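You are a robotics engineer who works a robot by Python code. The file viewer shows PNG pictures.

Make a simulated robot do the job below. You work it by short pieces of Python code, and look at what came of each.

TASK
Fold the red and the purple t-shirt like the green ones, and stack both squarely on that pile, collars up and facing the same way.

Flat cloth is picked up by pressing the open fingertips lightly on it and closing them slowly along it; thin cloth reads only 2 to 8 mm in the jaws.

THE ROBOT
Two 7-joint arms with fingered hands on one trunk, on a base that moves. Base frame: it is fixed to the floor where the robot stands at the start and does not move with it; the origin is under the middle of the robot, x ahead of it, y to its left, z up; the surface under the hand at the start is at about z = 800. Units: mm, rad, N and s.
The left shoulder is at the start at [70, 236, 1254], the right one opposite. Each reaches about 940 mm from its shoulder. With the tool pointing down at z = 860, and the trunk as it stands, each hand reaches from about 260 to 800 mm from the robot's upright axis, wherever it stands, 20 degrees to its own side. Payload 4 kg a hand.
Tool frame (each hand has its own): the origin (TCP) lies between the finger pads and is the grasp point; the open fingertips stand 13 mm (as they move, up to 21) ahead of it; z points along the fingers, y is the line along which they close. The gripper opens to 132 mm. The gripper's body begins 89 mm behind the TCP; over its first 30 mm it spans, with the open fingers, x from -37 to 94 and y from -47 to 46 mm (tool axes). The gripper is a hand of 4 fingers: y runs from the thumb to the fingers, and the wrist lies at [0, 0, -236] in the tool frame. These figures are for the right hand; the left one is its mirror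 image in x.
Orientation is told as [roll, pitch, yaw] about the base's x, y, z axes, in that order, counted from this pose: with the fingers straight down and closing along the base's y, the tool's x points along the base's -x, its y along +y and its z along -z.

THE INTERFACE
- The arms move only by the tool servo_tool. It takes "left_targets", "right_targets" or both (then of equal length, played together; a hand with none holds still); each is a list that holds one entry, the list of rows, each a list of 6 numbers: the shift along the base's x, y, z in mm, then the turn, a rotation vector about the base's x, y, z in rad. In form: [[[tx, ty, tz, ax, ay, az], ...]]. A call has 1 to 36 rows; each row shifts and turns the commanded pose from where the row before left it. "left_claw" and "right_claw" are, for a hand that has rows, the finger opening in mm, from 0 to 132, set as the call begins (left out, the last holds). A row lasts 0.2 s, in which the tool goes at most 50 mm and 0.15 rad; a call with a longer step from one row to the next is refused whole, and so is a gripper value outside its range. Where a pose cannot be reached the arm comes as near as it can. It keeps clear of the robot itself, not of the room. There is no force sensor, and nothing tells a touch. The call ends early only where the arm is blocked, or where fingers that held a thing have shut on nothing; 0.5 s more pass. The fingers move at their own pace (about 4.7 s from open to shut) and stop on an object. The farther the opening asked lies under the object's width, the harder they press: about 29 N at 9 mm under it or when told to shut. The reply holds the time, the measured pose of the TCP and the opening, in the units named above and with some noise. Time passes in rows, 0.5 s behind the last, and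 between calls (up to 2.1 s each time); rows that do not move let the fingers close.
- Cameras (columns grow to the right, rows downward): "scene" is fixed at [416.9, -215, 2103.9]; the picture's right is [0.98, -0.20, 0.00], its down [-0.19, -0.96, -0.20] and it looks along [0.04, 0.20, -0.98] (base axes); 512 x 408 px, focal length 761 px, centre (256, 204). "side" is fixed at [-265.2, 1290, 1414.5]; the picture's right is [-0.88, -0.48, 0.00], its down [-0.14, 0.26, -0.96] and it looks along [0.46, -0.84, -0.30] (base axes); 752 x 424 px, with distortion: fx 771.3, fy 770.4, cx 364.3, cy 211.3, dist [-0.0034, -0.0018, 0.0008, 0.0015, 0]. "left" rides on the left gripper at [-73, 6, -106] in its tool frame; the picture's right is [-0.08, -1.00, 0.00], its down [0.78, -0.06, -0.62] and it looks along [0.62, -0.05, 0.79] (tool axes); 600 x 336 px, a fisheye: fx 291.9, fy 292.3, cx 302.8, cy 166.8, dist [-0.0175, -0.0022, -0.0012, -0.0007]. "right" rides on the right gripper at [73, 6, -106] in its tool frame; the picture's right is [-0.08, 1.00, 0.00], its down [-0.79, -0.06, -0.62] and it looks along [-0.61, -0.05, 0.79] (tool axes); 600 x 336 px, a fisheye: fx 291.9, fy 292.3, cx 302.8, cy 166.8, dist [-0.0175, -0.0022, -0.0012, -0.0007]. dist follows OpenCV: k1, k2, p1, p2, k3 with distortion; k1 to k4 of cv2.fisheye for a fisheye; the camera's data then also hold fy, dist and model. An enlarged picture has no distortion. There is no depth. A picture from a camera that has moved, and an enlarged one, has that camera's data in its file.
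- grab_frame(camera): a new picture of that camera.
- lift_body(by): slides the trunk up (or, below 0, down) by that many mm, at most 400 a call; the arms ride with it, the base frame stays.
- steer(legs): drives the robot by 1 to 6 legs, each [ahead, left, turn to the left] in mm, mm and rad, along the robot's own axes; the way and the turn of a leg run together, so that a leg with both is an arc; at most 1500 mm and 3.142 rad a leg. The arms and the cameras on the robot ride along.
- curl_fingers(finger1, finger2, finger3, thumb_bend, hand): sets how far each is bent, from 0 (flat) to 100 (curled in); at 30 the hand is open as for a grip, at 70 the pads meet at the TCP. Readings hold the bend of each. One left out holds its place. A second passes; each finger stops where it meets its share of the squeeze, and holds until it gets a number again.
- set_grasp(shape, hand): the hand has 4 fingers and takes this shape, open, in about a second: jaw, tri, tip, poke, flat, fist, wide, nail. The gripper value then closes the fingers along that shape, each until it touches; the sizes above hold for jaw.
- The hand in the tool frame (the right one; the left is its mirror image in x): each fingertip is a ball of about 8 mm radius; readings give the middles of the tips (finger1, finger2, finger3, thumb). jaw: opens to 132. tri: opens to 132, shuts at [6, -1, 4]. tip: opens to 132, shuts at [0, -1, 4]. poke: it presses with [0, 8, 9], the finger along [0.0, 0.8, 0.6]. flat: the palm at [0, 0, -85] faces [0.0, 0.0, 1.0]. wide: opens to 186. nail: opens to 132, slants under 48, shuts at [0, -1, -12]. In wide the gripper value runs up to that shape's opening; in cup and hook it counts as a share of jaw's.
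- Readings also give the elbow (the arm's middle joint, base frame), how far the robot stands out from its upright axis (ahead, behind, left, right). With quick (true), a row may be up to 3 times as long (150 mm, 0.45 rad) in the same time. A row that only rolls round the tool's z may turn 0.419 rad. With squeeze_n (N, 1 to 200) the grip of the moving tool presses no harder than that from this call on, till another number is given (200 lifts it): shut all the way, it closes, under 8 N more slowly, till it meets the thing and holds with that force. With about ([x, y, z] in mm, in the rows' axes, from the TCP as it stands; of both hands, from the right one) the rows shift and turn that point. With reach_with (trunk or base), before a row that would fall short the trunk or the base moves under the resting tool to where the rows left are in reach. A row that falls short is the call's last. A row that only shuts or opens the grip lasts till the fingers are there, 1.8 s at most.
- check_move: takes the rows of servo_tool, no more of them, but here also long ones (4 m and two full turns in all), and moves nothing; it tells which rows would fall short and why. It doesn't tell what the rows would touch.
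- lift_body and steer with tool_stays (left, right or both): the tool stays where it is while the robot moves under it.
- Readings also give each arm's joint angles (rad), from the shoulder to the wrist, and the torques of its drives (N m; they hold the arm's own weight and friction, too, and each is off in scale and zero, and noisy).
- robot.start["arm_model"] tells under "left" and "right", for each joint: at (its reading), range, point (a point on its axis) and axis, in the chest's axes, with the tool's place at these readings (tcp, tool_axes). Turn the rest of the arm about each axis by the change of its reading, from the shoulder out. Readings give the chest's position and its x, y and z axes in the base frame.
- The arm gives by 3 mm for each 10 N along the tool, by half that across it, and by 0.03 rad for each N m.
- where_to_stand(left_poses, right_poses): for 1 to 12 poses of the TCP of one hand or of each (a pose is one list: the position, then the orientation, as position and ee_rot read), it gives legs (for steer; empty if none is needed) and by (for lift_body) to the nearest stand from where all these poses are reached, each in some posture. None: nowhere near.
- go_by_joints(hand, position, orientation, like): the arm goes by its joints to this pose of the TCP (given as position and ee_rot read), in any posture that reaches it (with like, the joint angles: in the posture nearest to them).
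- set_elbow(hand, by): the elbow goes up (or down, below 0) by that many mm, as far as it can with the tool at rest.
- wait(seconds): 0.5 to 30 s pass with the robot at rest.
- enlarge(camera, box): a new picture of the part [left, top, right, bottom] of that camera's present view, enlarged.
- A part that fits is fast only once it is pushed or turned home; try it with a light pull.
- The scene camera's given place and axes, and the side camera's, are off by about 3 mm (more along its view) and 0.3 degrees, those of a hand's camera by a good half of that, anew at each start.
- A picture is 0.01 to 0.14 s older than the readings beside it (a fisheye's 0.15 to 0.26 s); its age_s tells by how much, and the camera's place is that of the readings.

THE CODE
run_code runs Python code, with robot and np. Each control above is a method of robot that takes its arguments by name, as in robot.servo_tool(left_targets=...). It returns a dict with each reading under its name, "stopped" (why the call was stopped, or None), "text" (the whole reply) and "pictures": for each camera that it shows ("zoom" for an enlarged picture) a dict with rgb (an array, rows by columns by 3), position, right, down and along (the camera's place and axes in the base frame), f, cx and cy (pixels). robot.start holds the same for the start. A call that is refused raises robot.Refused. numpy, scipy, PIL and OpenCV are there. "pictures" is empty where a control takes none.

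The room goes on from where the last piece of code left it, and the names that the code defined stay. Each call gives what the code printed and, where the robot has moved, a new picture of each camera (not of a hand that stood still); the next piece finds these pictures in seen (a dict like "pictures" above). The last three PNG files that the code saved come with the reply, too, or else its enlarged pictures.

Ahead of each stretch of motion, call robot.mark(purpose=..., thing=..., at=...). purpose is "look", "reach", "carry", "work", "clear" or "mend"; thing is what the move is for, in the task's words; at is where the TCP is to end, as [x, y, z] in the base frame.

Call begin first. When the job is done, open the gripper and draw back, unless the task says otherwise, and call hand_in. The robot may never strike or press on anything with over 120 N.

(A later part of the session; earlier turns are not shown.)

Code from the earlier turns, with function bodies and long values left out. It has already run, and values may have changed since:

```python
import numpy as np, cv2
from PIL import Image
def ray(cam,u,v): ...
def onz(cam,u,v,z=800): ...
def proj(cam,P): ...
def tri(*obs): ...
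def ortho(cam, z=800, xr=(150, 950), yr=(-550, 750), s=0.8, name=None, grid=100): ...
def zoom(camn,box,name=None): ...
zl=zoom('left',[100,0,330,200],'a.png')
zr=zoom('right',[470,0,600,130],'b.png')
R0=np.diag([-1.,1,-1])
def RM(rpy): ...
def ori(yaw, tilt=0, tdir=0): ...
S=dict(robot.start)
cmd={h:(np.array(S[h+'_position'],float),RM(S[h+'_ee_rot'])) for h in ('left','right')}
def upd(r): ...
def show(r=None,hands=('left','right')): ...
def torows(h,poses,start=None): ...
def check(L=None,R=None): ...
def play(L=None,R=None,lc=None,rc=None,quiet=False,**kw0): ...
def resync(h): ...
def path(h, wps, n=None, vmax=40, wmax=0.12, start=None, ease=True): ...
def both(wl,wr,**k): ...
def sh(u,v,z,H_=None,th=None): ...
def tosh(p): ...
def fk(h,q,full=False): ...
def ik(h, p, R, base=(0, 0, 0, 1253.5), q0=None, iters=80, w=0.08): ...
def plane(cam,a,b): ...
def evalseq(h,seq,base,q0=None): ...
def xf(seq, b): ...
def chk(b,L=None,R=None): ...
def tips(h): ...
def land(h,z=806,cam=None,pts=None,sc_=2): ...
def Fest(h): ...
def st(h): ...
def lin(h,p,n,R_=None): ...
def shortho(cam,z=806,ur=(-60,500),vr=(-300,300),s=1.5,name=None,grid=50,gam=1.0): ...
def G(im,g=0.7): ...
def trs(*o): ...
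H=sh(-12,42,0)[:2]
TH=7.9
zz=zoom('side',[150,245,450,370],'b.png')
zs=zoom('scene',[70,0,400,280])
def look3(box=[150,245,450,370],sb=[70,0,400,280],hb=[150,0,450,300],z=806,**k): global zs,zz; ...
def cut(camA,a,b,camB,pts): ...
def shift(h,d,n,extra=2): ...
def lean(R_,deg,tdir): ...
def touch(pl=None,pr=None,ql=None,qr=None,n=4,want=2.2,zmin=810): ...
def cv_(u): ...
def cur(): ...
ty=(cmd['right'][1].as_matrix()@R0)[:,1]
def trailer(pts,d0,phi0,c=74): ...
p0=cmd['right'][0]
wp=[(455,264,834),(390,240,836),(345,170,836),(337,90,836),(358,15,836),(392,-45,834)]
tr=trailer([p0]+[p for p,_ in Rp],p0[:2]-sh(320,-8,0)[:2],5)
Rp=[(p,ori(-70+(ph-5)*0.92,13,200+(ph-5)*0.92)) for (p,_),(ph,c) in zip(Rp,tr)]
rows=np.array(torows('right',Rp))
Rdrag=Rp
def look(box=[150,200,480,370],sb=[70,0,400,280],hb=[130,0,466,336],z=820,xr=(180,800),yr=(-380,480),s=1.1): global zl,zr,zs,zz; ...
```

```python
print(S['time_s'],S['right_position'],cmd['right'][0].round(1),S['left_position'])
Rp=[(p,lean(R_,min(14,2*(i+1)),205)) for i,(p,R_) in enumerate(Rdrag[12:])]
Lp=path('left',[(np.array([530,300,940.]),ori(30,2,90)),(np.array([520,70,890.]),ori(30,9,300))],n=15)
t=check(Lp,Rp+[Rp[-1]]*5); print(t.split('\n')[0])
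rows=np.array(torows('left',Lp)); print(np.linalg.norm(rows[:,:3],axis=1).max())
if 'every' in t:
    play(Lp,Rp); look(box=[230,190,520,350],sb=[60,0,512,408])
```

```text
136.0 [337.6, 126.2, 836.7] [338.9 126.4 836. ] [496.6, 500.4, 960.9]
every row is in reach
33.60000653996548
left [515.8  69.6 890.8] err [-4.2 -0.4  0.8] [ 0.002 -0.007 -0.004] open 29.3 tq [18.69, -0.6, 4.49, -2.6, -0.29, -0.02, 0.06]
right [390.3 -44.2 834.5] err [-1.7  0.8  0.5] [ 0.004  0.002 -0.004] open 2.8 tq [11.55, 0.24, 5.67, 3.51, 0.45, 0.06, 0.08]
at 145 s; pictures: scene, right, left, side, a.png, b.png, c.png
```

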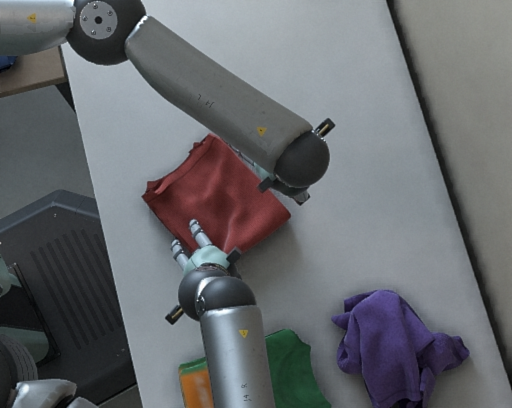

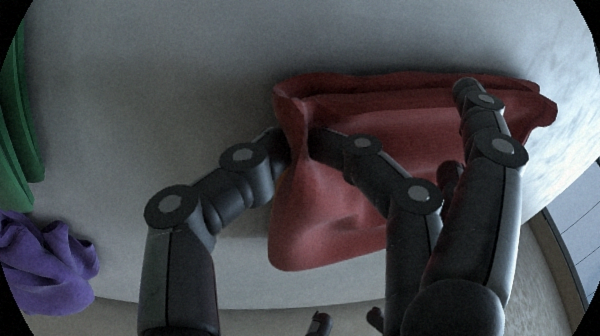

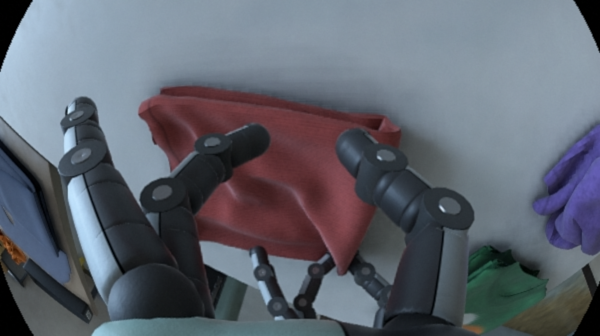

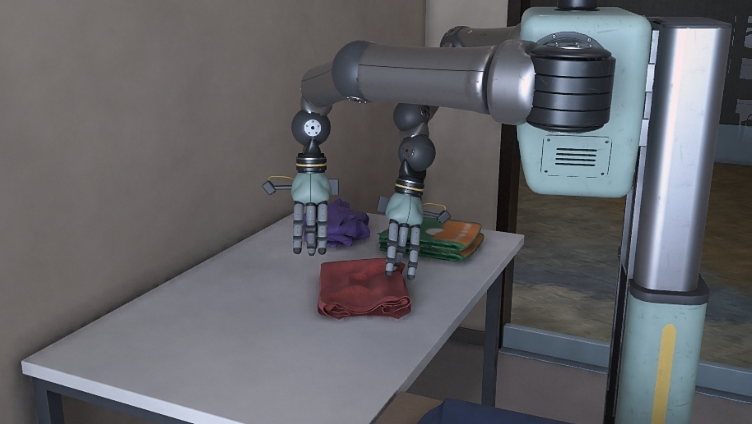

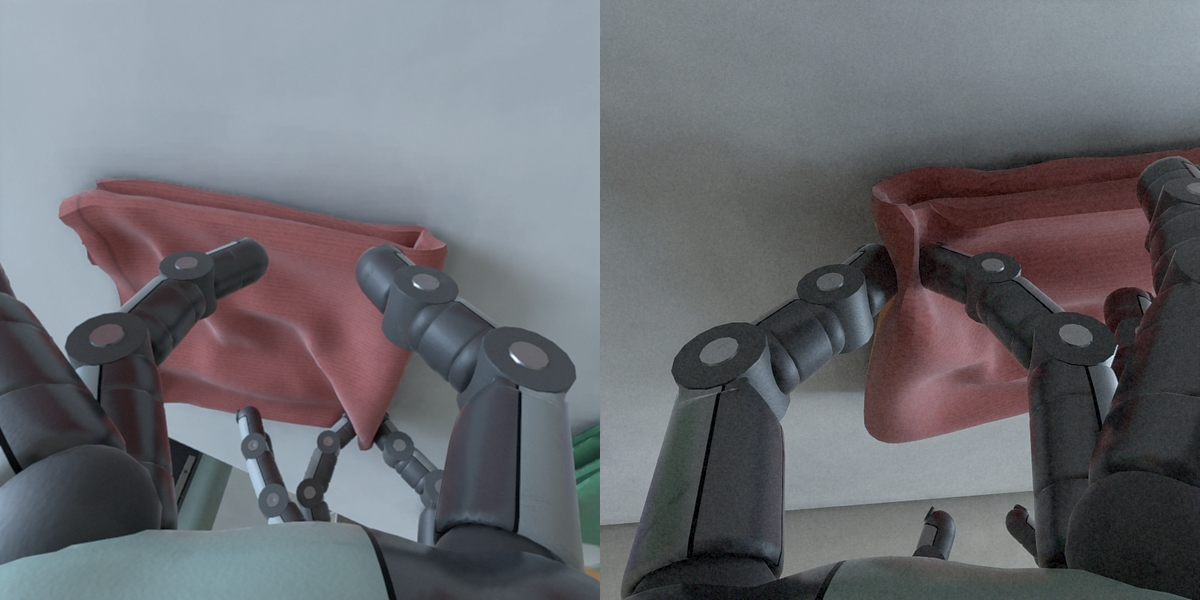

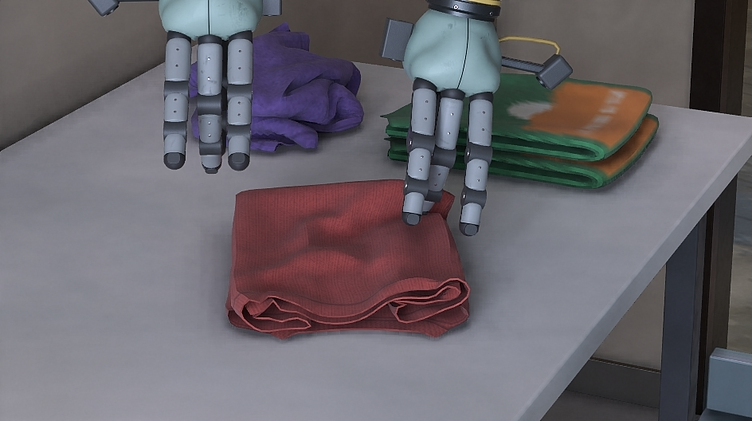

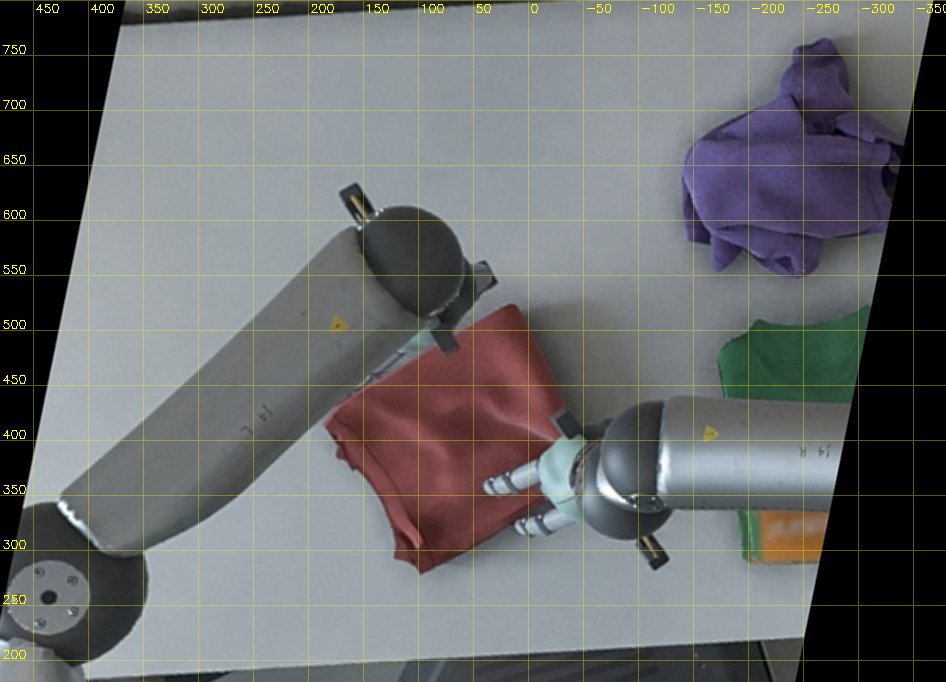

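```python
resync('left'); print(S['chest position'])
print(tri((zl,445,245),(seen['scene'],291,214)),[onz(zl,*p,820).round() for p in [(445,245),(425,320),(400,390),(400,226),(250,200)]])
def pair(c,z,psi,half=62,lo=12,back=0,ry=10,lb=None):
    # c: middle between the pinches, psi: direction in which the collar side faces (thumb side)
    a=np.radians(psi); l=np.array([-np.sin(a),np.cos(a)]); c=np.array(c,float)
    QL=lean(ori(psi+90,lo,psi+90),back if lb is None else lb,psi+180); QR=lean(ori(psi+90+ry,lo,psi-90),back,psi+180)
    return (np.r_[c+half*l,z],QL),(np.r_[c-half*l,z],QR)
PC=np.array([408,-268.]); PS=7
def pl(u,v=0):
    a=np.radians(PS); return PC+u*np.array([np.cos(a),np.sin(a)])+v*np.array([-np.sin(a),np.cos(a)])
seq=[pair(pl(110),1110,PS,back=10),pair(pl(100),1060,PS,back=10),pair(pl(0),960,PS,back=15),pair(pl(-90),890,PS,back=25),pair(pl(-130),900,PS,back=20)]
for b in [(-18,22,-0.2,1290),(-18,22,-0.35,1290),(-18,22,-0.5,1290),(-10,-100,-0.1,1290),(-10,-100,-0.25,1290),(-18,22,-0.35,1380)]:
    print(b,[ (float(e[0]),float(e[1]),e[2]) for e in evalseq('left',[s[0] for s in seq],b)],'\n   ',[ (float(e[0]),float(e[1]),e[2]) for e in evalseq('right',[s[1] for s in seq],b)])
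```

```text
[-14.6, 24.1, 1266.6]
(array([526.8,  13.2, 823.7]), [2.7, 2.7]) [array([528.,  10., 820.]), array([487., -16., 820.]), array([432., -47., 820.]), array([522.,  34., 820.]), array([487., 101., 820.])]
(-18, 22, -0.2, 1290) [(0.0, 0.32, 5), (0.0, 0.35, 5), (0.0, 0.25, 2), (17.1, 0.02, 2), (27.6, 0.02, 2)] 
    [(0.0, 0.32, 5), (0.0, 0.28, 5), (0.0, 0.37, 5), (0.0, 0.24, 4), (0.0, 0.17, 4)]
(-18, 22, -0.35, 1290) [(0.0, 0.3, 5), (0.0, 0.34, 5), (0.0, 0.32, 5), (0.0, 0.03, 2), (2.0, 0.02, 2)] 
    [(0.0, 0.41, 5), (0.0, 0.34, 5), (0.0, 0.41, 5), (0.0, 0.33, 4), (0.0, 0.26, 4)]
(-18, 22, -0.5, 1290) [(0.0, 0.28, 5), (0.0, 0.31, 5), (0.0, 0.3, 5), (0.0, 0.11, 2), (0.0, 0.09, 2)] 
    [(0.0, 0.42, 3), (0.0, 0.38, 5), (0.0, 0.43, 5), (0.0, 0.44, 4), (0.0, 0.37, 4)]
(-10, -100, -0.1, 1290) [(0.0, 0.34, 5), (0.0, 0.37, 5), (0.0, 0.35, 5), (0.0, 0.04, 2), (0.4, 0.02, 2)] 
    [(0.0, 0.35, 5), (0.0, 0.31, 5), (0.0, 0.25, 4), (1.0, 0.02, 4), (51.3, 0.02, 4)]
(-10, -100, -0.25, 1290) [(0.0, 0.31, 5), (0.0, 0.33, 5), (0.0, 0.32, 5), (0.0, 0.08, 2), (0.0, 0.06, 2)] 
    [(0.0, 0.43, 5), (0.0, 0.37, 5), (0.0, 0.37, 4), (0.0, 0.11, 4), (0.0, 0.02, 4)]
(-18, 22, -0.35, 1380) [(0.0, 0.33, 5), (0.0, 0.34, 5), (0.0, 0.29, 5), (0.0, 0.08, 5), (0.0, 0.07, 2)] 
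    [(0.0, 0.47, 3), (0.0, 0.39, 5), (0.0, 0.5, 5), (0.0, 0.51, 4), (0.0, 0.43, 4)]
at 145 s; pictures: none, as the robot has not moved
```

```python
robot.mark(purpose='reach',thing='folded red t-shirt, other corner of the fold',at=[500.,11.,820.])
oL=ori(31,13,301)
Lp=path('left',[(np.array([501,14,868.]),oL),(np.array([500,11.4,850.]),oL)],vmax=20)
t=check(Lp+[(np.array([500,11.4,819.]),oL)],None); print(t.split('\n')[0])
if 'every' in t:
    play(Lp,None); c=robot.grab_frame(camera='left')['pictures']['left']
    Image.fromarray(G(land('left',818,c))).save('a.png')
```

```text
left hand would fall short: row 1, 2, 3, 4, 5, 8 (row 1: joint 2, 5 at its end (1 is at the shoulder); short by 9.0 mm and 0.017 rad; no clear posture reaches the last pose from here; it does with the base 0.0 mm ahead and -100.0 to the left; it does with the tool turned by [-0.227, -0.14, 0.0] rad about the base axes; with reach_with the robot looks for a place from which the rows are in reach)
at 145 s; pictures: scene, side
```

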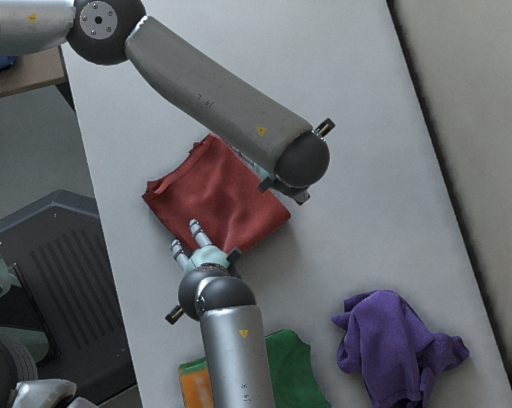

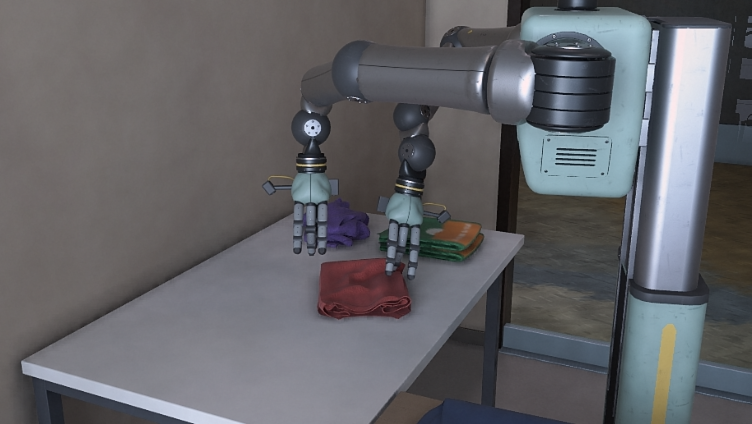

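```python
b=(-18,0,-0.42,1267)
t=chk(b,[cmd['left'],(np.array([500,11.4,850.]),oL),(np.array([500,11.4,819.]),oL)],[cmd['right']]*3); print(t)
if 'every' in t:
    r=robot.steer(legs=[[-5,-20,-0.726]],tool_stays='both'); upd(r); print(r['stopped'],S['robot x, y, heading'],S['chest position']); show()
    resync('left'); resync('right')
    look(box=[230,190,520,350],sb=[60,0,512,408])
```

```text
every row is in reach
None [-24.4, 5.8, -0.427] [-20.6, 5.8, 1265.7]
left [516.9  66.7 890.5] err [ 1.1 -2.9 -0.3] [-0.005  0.007 -0.007] open 29.3 tq [16.1, -0.12, 7.73, 0.15, -0.39, -0.04, 0.07]
right [390.7 -45.6 834.9] err [-1.3 -0.6  0.9] [ 0.003  0.001 -0.006] open 2.8 tq [18.91, 0.0, 7.93, 1.46, 0.63, 0.08, 0.07]
at 152 s; pictures: scene, left, side, a.png, b.png, c.png
```

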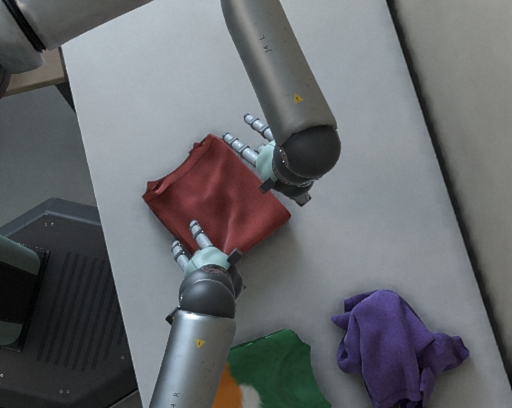

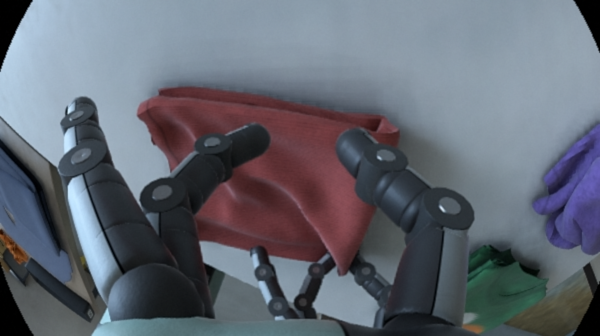

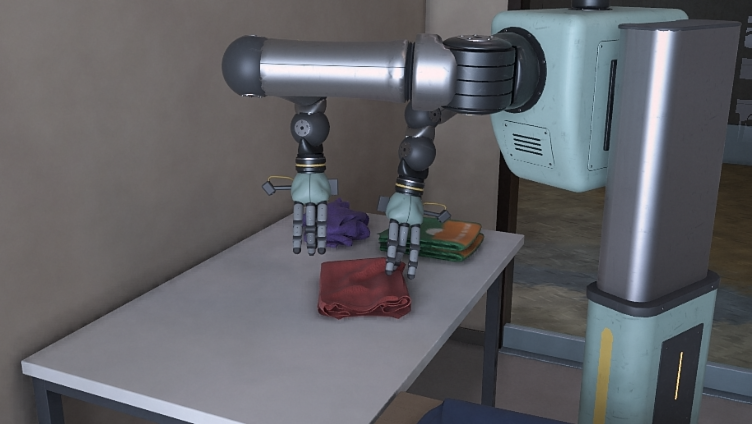

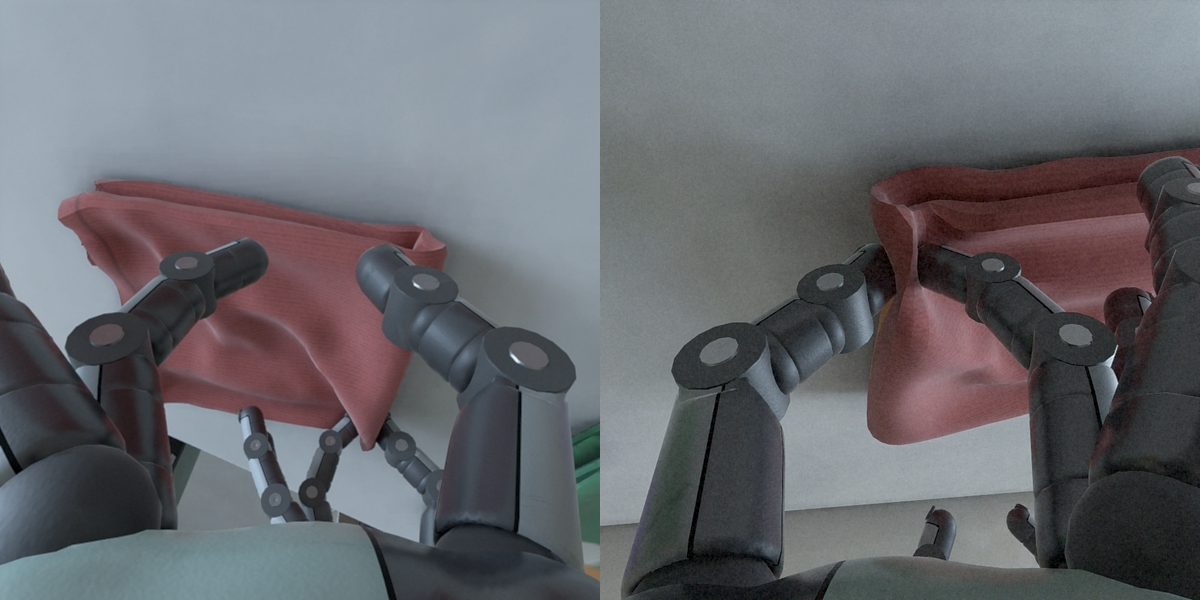

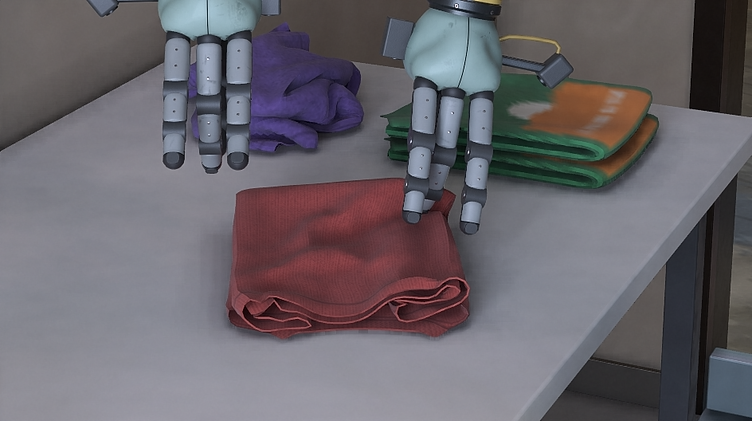

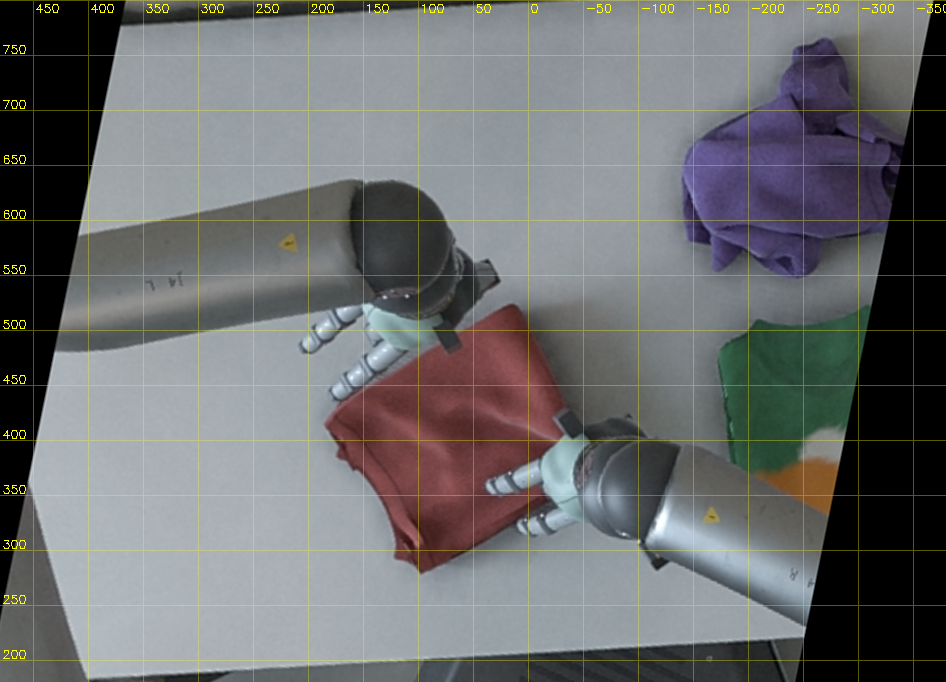

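```python
Lp=path('left',[(np.array([502,14,868.]),oL),(np.array([500,9,850.]),oL)],vmax=20)
t=check(Lp+[(np.array([500,9,819.]),oL)],None); print(t.split('\n')[0])
if 'every' in t:
    play(Lp,None); c=robot.grab_frame(camera='left')['pictures']['left']
    Image.fromarray(G(land('left',818,c))).save('a.png')
```

```text
every row is in reach
left [501.5   5.9 849.9] err [ 1.5 -3.1 -0.1] [-0.001 -0.003 -0.002] open 29.3 tq [18.4, -0.87, 6.91, -1.36, -0.51, 0.09, 0.08]
at 155 s; pictures: scene, left, side, a.png
```

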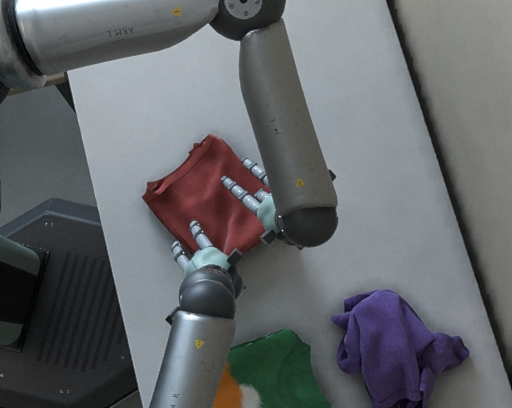

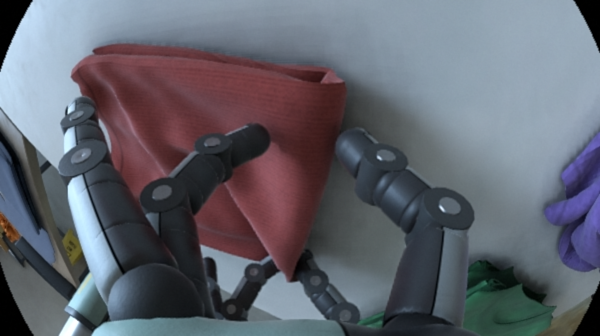

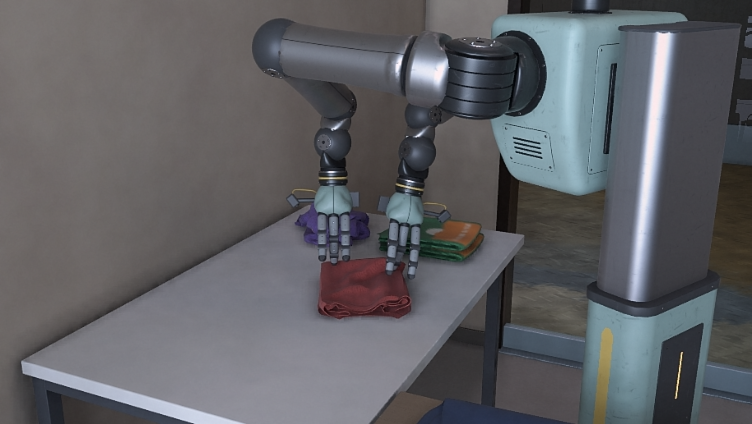

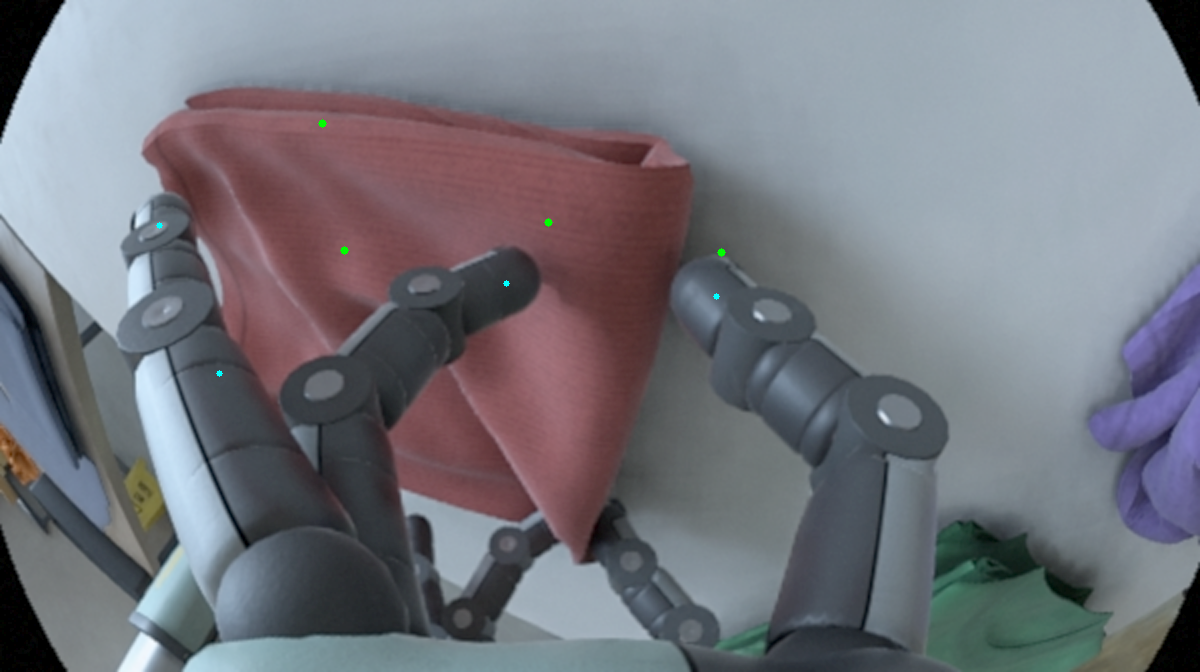

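```python
touch((500.7,11.7,819),None,n=4,want=1.5,zmin=815)
ty=(cmd['left'][1].as_matrix()@R0)[:,1]
play(shift('left',np.r_[ty[:2]*11,1.0],5,3),None,lc=0)
look(box=[230,190,520,350],sb=[60,0,512,408],hb=[170,10,430,270])
print(np.linalg.norm(np.array(S['left_position'])-S['right_position']))
```

```text
left z 819.0 give 2.5
left [496.4  18.  821.2] err [ 1.2 -2.9  1.2] [ 0.003 -0.001 -0.002] open 5.3 tq [16.14, -1.39, 6.14, -1.55, 0.29, -0.29, 0.11]
124.4241937888287
at 158 s; pictures: scene, left, side, a.png, b.png, c.png
```

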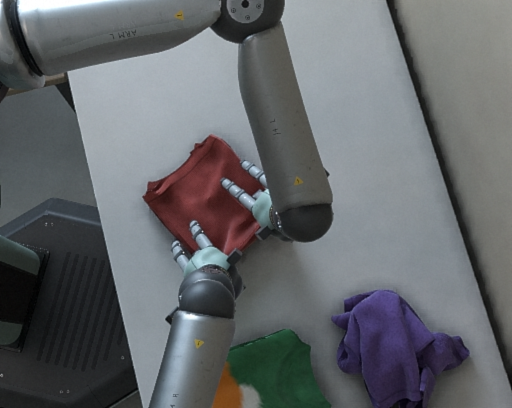

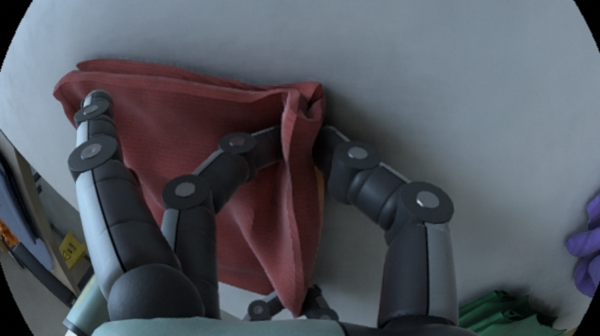

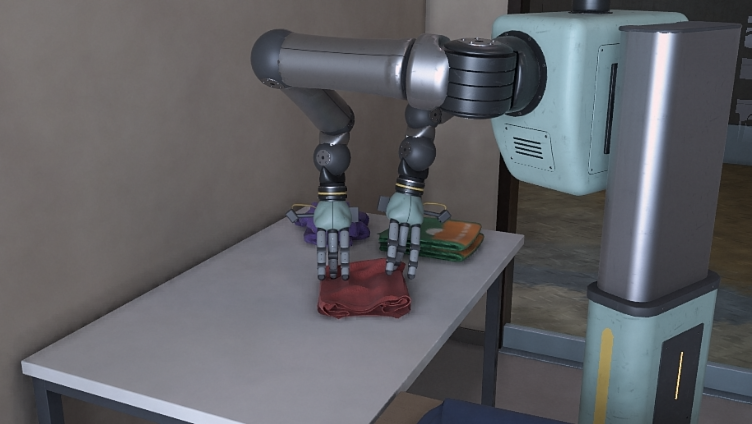

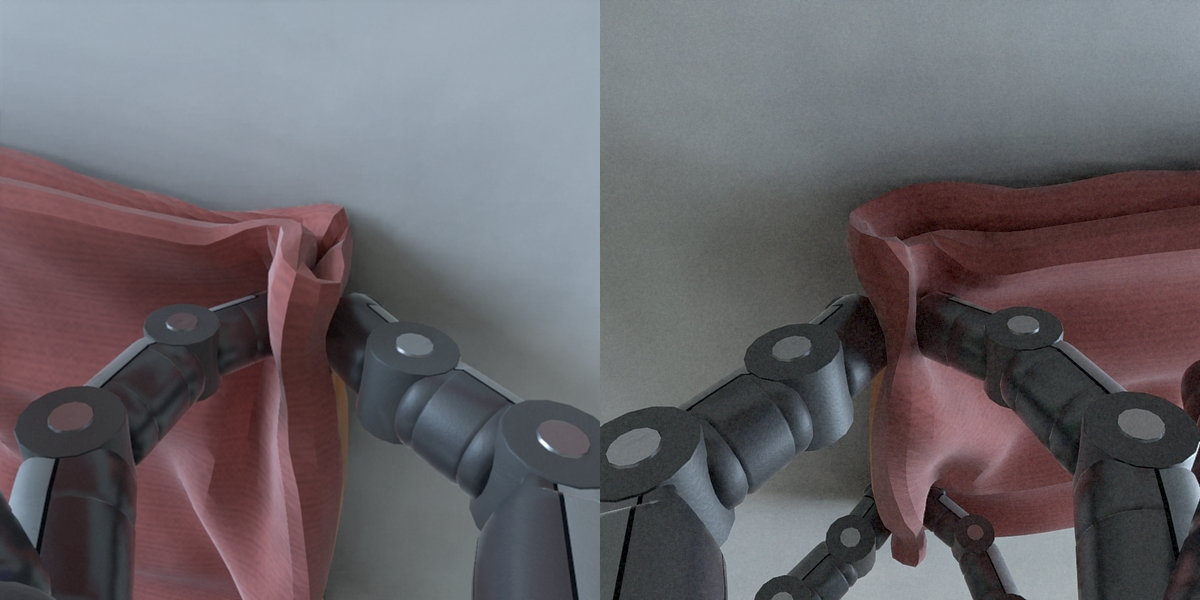

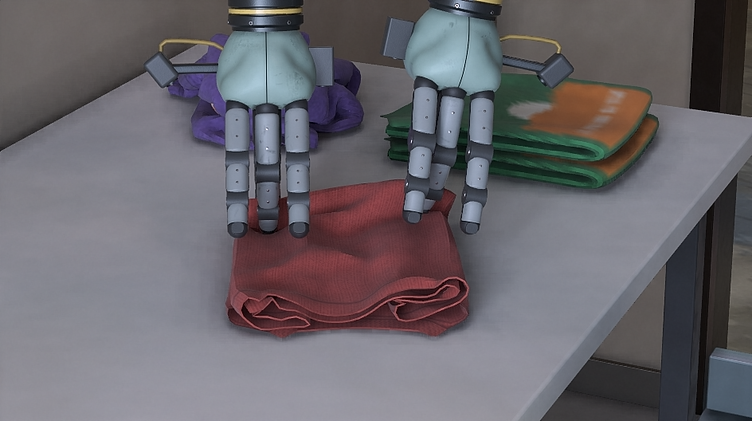

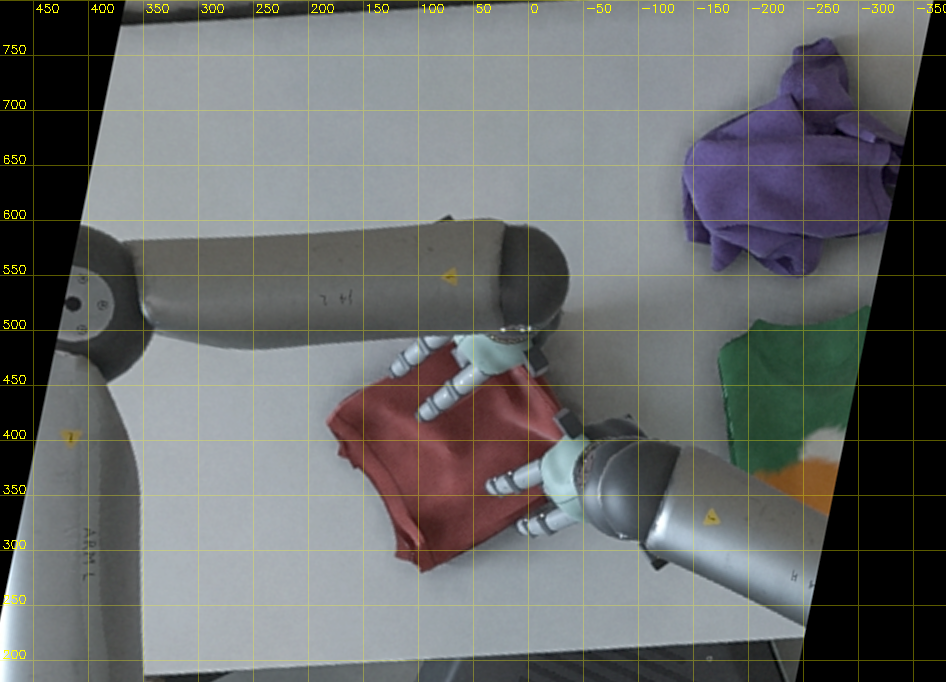

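```python
PC=np.array([412,-270.]); PS=7.4
robot.mark(purpose='carry',thing='folded red t-shirt, onto the green pile',at=[float(x) for x in np.r_[pl(-90,62),890]])
# work with measured positions from here on
for h in ('left','right'):
    e=np.array(S[h+'_position'])-cmd[h][0]; e[2]=0; cmd[h]=(cmd[h][0]+e,cmd[h][1])
c0=(cmd['left'][0][:2]+cmd['right'][0][:2])/2; d_=cmd['left'][0][:2]-cmd['right'][0][:2]; psi0=np.degrees(np.arctan2(d_[1],d_[0]))-90
print(c0,psi0,cmd['right'][1].as_euler('xyz',degrees=True))
a_=-np.array([np.cos(np.radians(psi0)),np.sin(np.radians(psi0))])
W=[pair(c0+a_*s,z,psi0+dp,half=63,lo=lo,back=bk,ry=5) for s,z,dp,lo,bk in [(12,868,0,8,-10),(45,950,0,10,-4),(75,1030,2,11,4),(80,1095,8,12,8)]]
Lp,Rp=both([w[0] for w in W],[w[1] for w in W],vmax=28)
W2=[pair((440,-40),1108,-32,half=63,back=10,ry=5),pair((490,-170),1110,-8,half=63,back=10,ry=5),pair(pl(103),1105,PS,half=63,back=10,ry=5)]
t=check(Lp+[w[0] for w in W2],Rp+[w[1] for w in W2]); print(len(Lp),t.split('\n')[0])
if 'every' in t:
    play(Lp,Rp); look(box=[230,130,520,350],sb=[60,0,512,408])
```

```text
[443.4  -13.85] -58.99651543413726 [ 10.59971921 -13.80828286  35.29420018]
13 every row is in reach
left [ 451.9   93.6 1094.2] err [ 0.7 -0.8 -0.8] [ 0.002 -0.     0.001] open 5.4 tq [9.26, -8.72, 7.08, -3.52, 0.37, -0.07, 0.02]
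right [ 352.2   12.9 1095.1] err [-1.  -2.2  0.1] [-0.002  0.004 -0.002] open 2.8 tq [13.44, 7.17, 7.03, -3.26, -0.24, 0.0, 0.1]
at 162 s; pictures: scene, right, left, side, a.png, b.png, c.png
```

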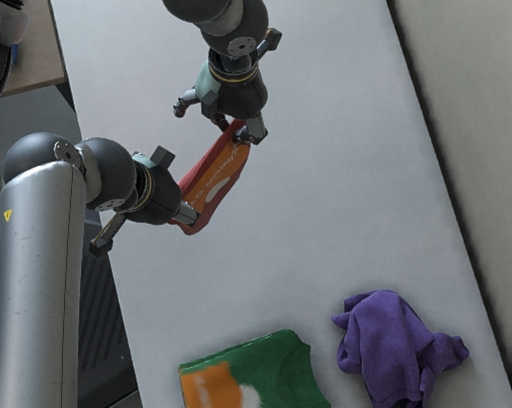

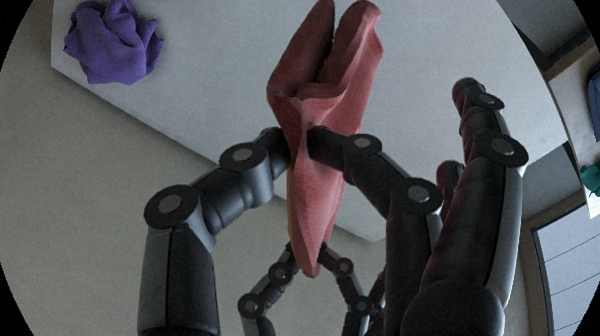

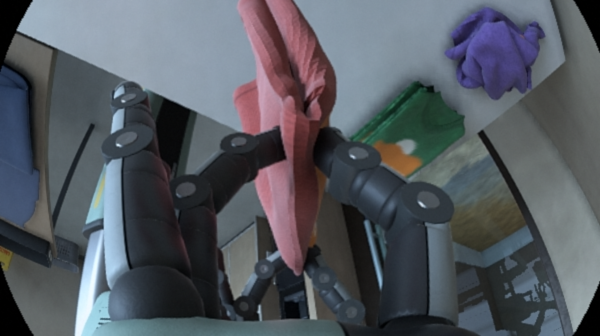

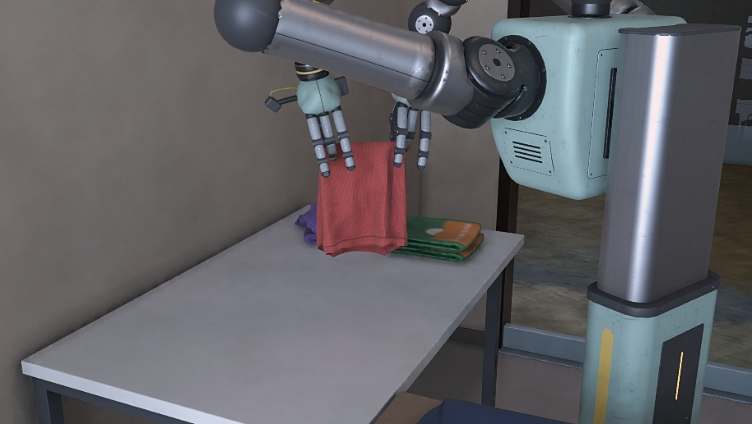

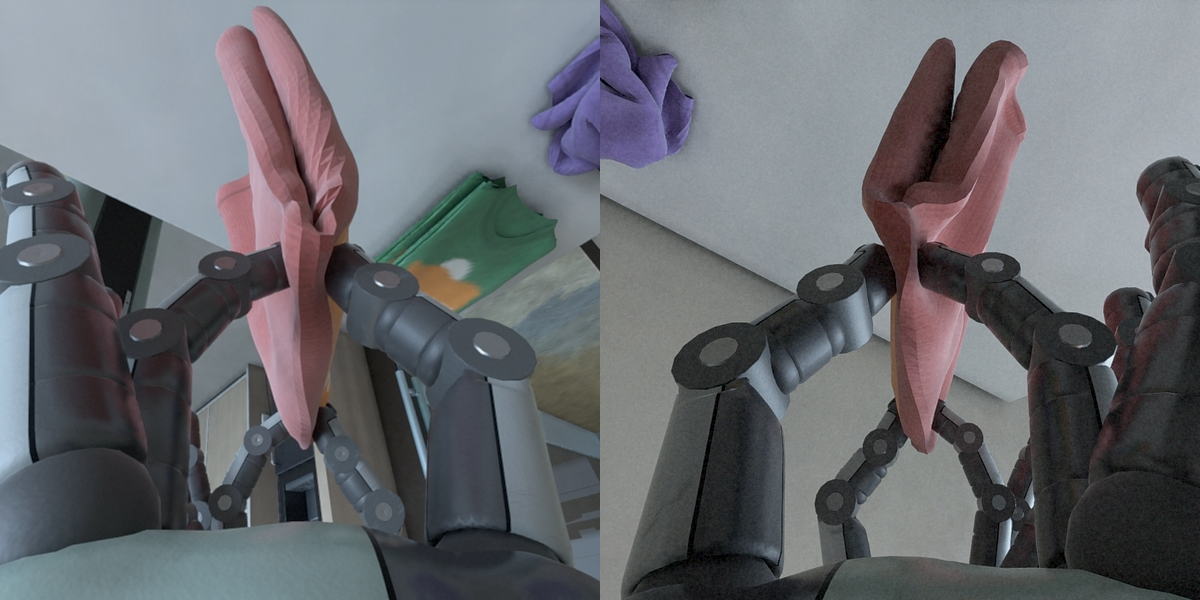

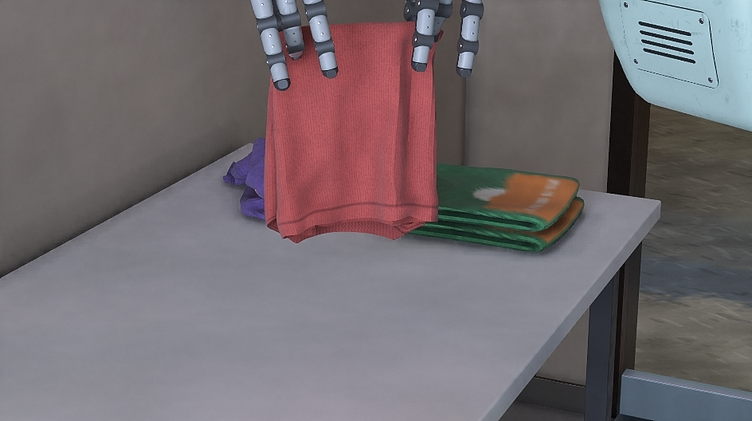

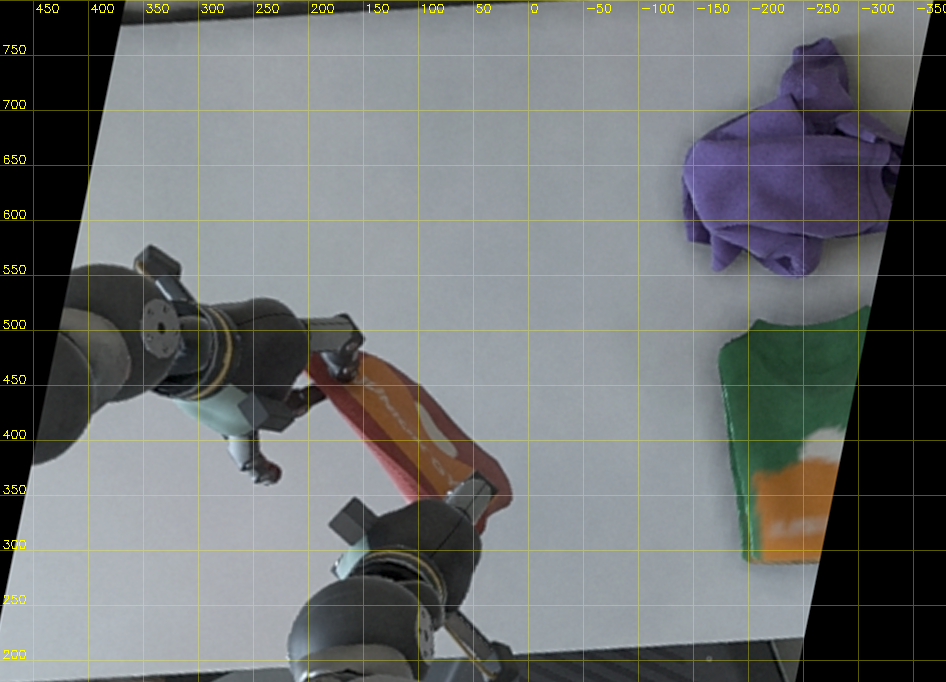

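```python
W2[-1]=pair(pl(103),1085,PS,half=63,back=10,ry=5)
Lp,Rp=both([w[0] for w in W2],[w[1] for w in W2],vmax=26)
t=check(Lp,Rp); print(len(Lp),t.split('\n')[0])
if 'every' in t:
    play(Lp,Rp); robot.wait(seconds=0.5); look(box=[290,100,510,280],sb=[150,180,512,408],z=850,xr=(230,800),yr=(-420,0),s=1.3)
```

```text
17 every row is in reach
left [ 506.5 -196.7 1084.2] err [ 0.5 -2.4 -0.8] [ 0.005 -0.003 -0.001] open 5.4 tq [16.76, 1.01, 6.49, -4.69, -0.15, -0.11, 0.13]
right [ 521.  -322.4 1085.6] err [-1.3 -3.2  0.6] [ 0.002  0.    -0.002] open 2.6 tq [22.02, 0.58, 6.74, -3.9, 0.16, -0.24, 0.06]
at 168 s; pictures: scene, right, left, side, a.png, b.png, c.png
```

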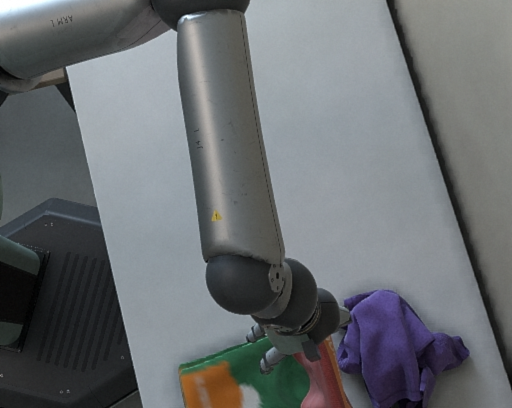

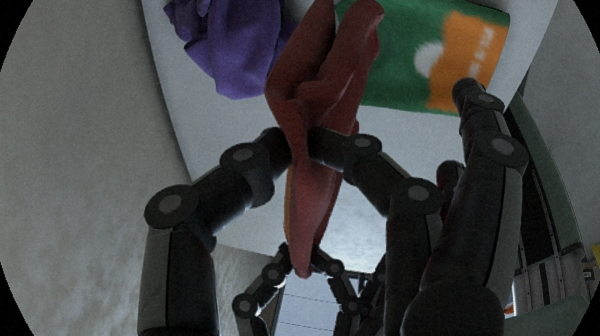

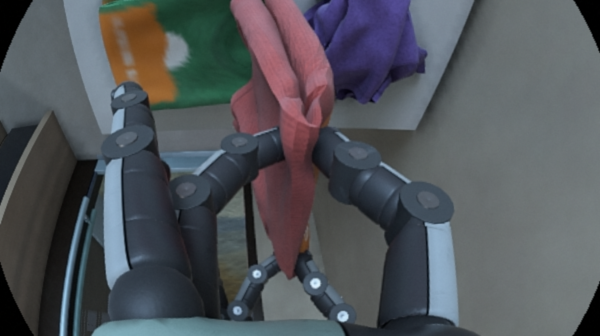

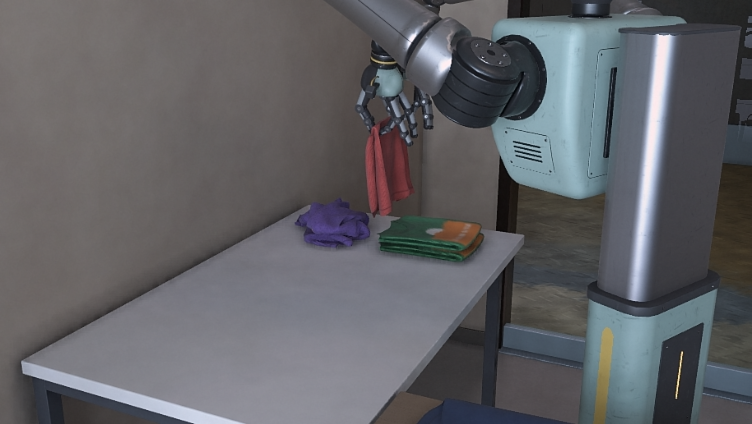

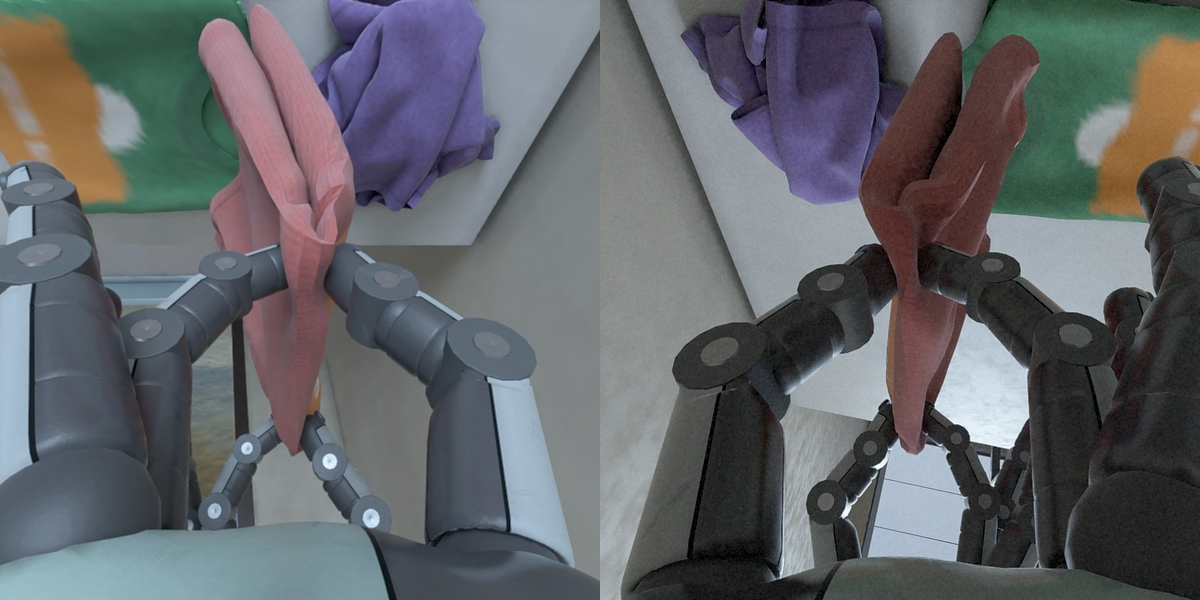

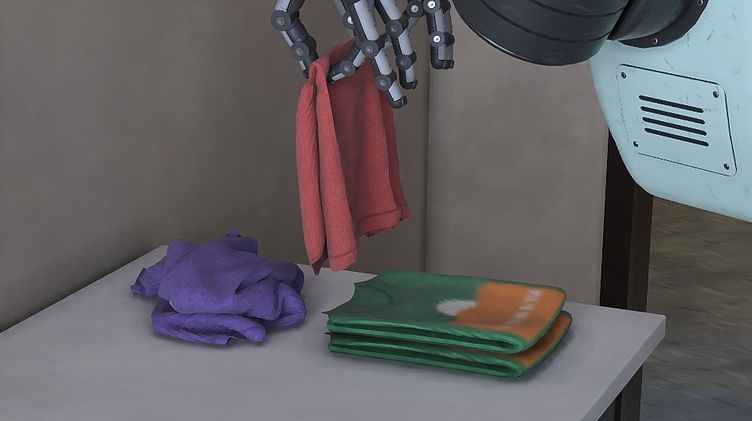

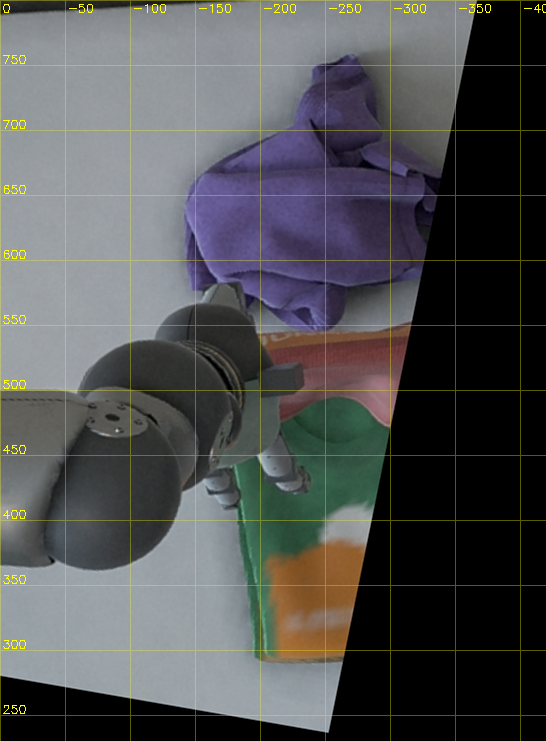

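```python
def topl(p):
    a=np.radians(PS); d=np.array(p[:2])-PC
    return np.r_[d[0]*np.cos(a)+d[1]*np.sin(a),-d[0]*np.sin(a)+d[1]*np.cos(a),p[2]].round(1)
for n,ob in dict(shL=((zl,258,5),(zz,309,260)),hemL=((zl,218,20),(zz,335,270)),hemR=((zr,425,40),(zz,410,215))).items():
    p,e=tri(*ob); print(n,topl(p),e)
def plortho(cam,z,ur=(-150,150),vr=(-130,130),s=1.8):
    global H,TH
    h,t=H,TH; H,TH=PC,PS
    im=shortho(cam,z=z,ur=ur,vr=vr,s=s,gam=0.75); H,TH=h,t; return im
Image.fromarray(np.hstack([plortho(seen['left'],846),plortho(seen['right'],846),plortho(zs,846)])).save('a.png')
```

```text
shL [103.5  92.5 905.1] [3.8, 3.8]
hemL [ 80.6  82.3 895. ] [3.9, 3.9]
hemR [ 64.9 -84.4 907.1] [2.5, 2.5]
at 168 s; pictures: a.png
```

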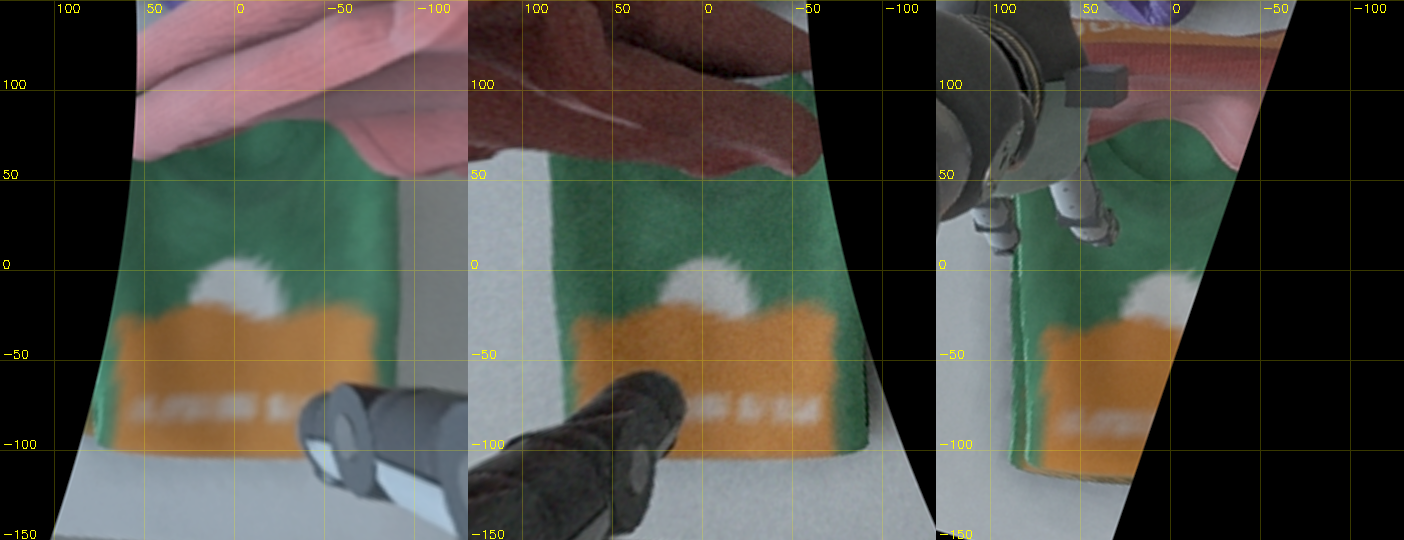

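```python
W=[pair(pl(u,-1),z,PS,half=63,back=bk,ry=5) for u,z,bk in [(132,1055,10),(138,1031,10),(118,1020,10),(90,1004,12),(40,964,15)]]
Lp,Rp=both([w[0] for w in W],[w[1] for w in W],vmax=16)
t=check(Lp,Rp); print(len(Lp),t.split('\n')[0])
if 'every' in t:
    play(Lp,Rp); look(box=[330,140,510,280],sb=[150,180,512,408],z=850,xr=(230,800),yr=(-420,0),s=1.3)
```

```text
14 every row is in reach
left [ 443.4 -206.1  962.8] err [-0.3 -2.7 -1.2] [ 0.    -0.003  0.002] open 5.3 tq [16.23, 1.53, 6.39, -2.12, -0.37, -0.19, 0.1]
right [ 457.4 -332.1  964.1] err [-2.5 -3.8  0.1] [-0.003  0.002 -0.003] open 2.6 tq [20.88, -1.32, 7.66, -2.53, 0.27, -0.24, 0.09]
at 174 s; pictures: scene, right, left, side, a.png, b.png, c.png
```

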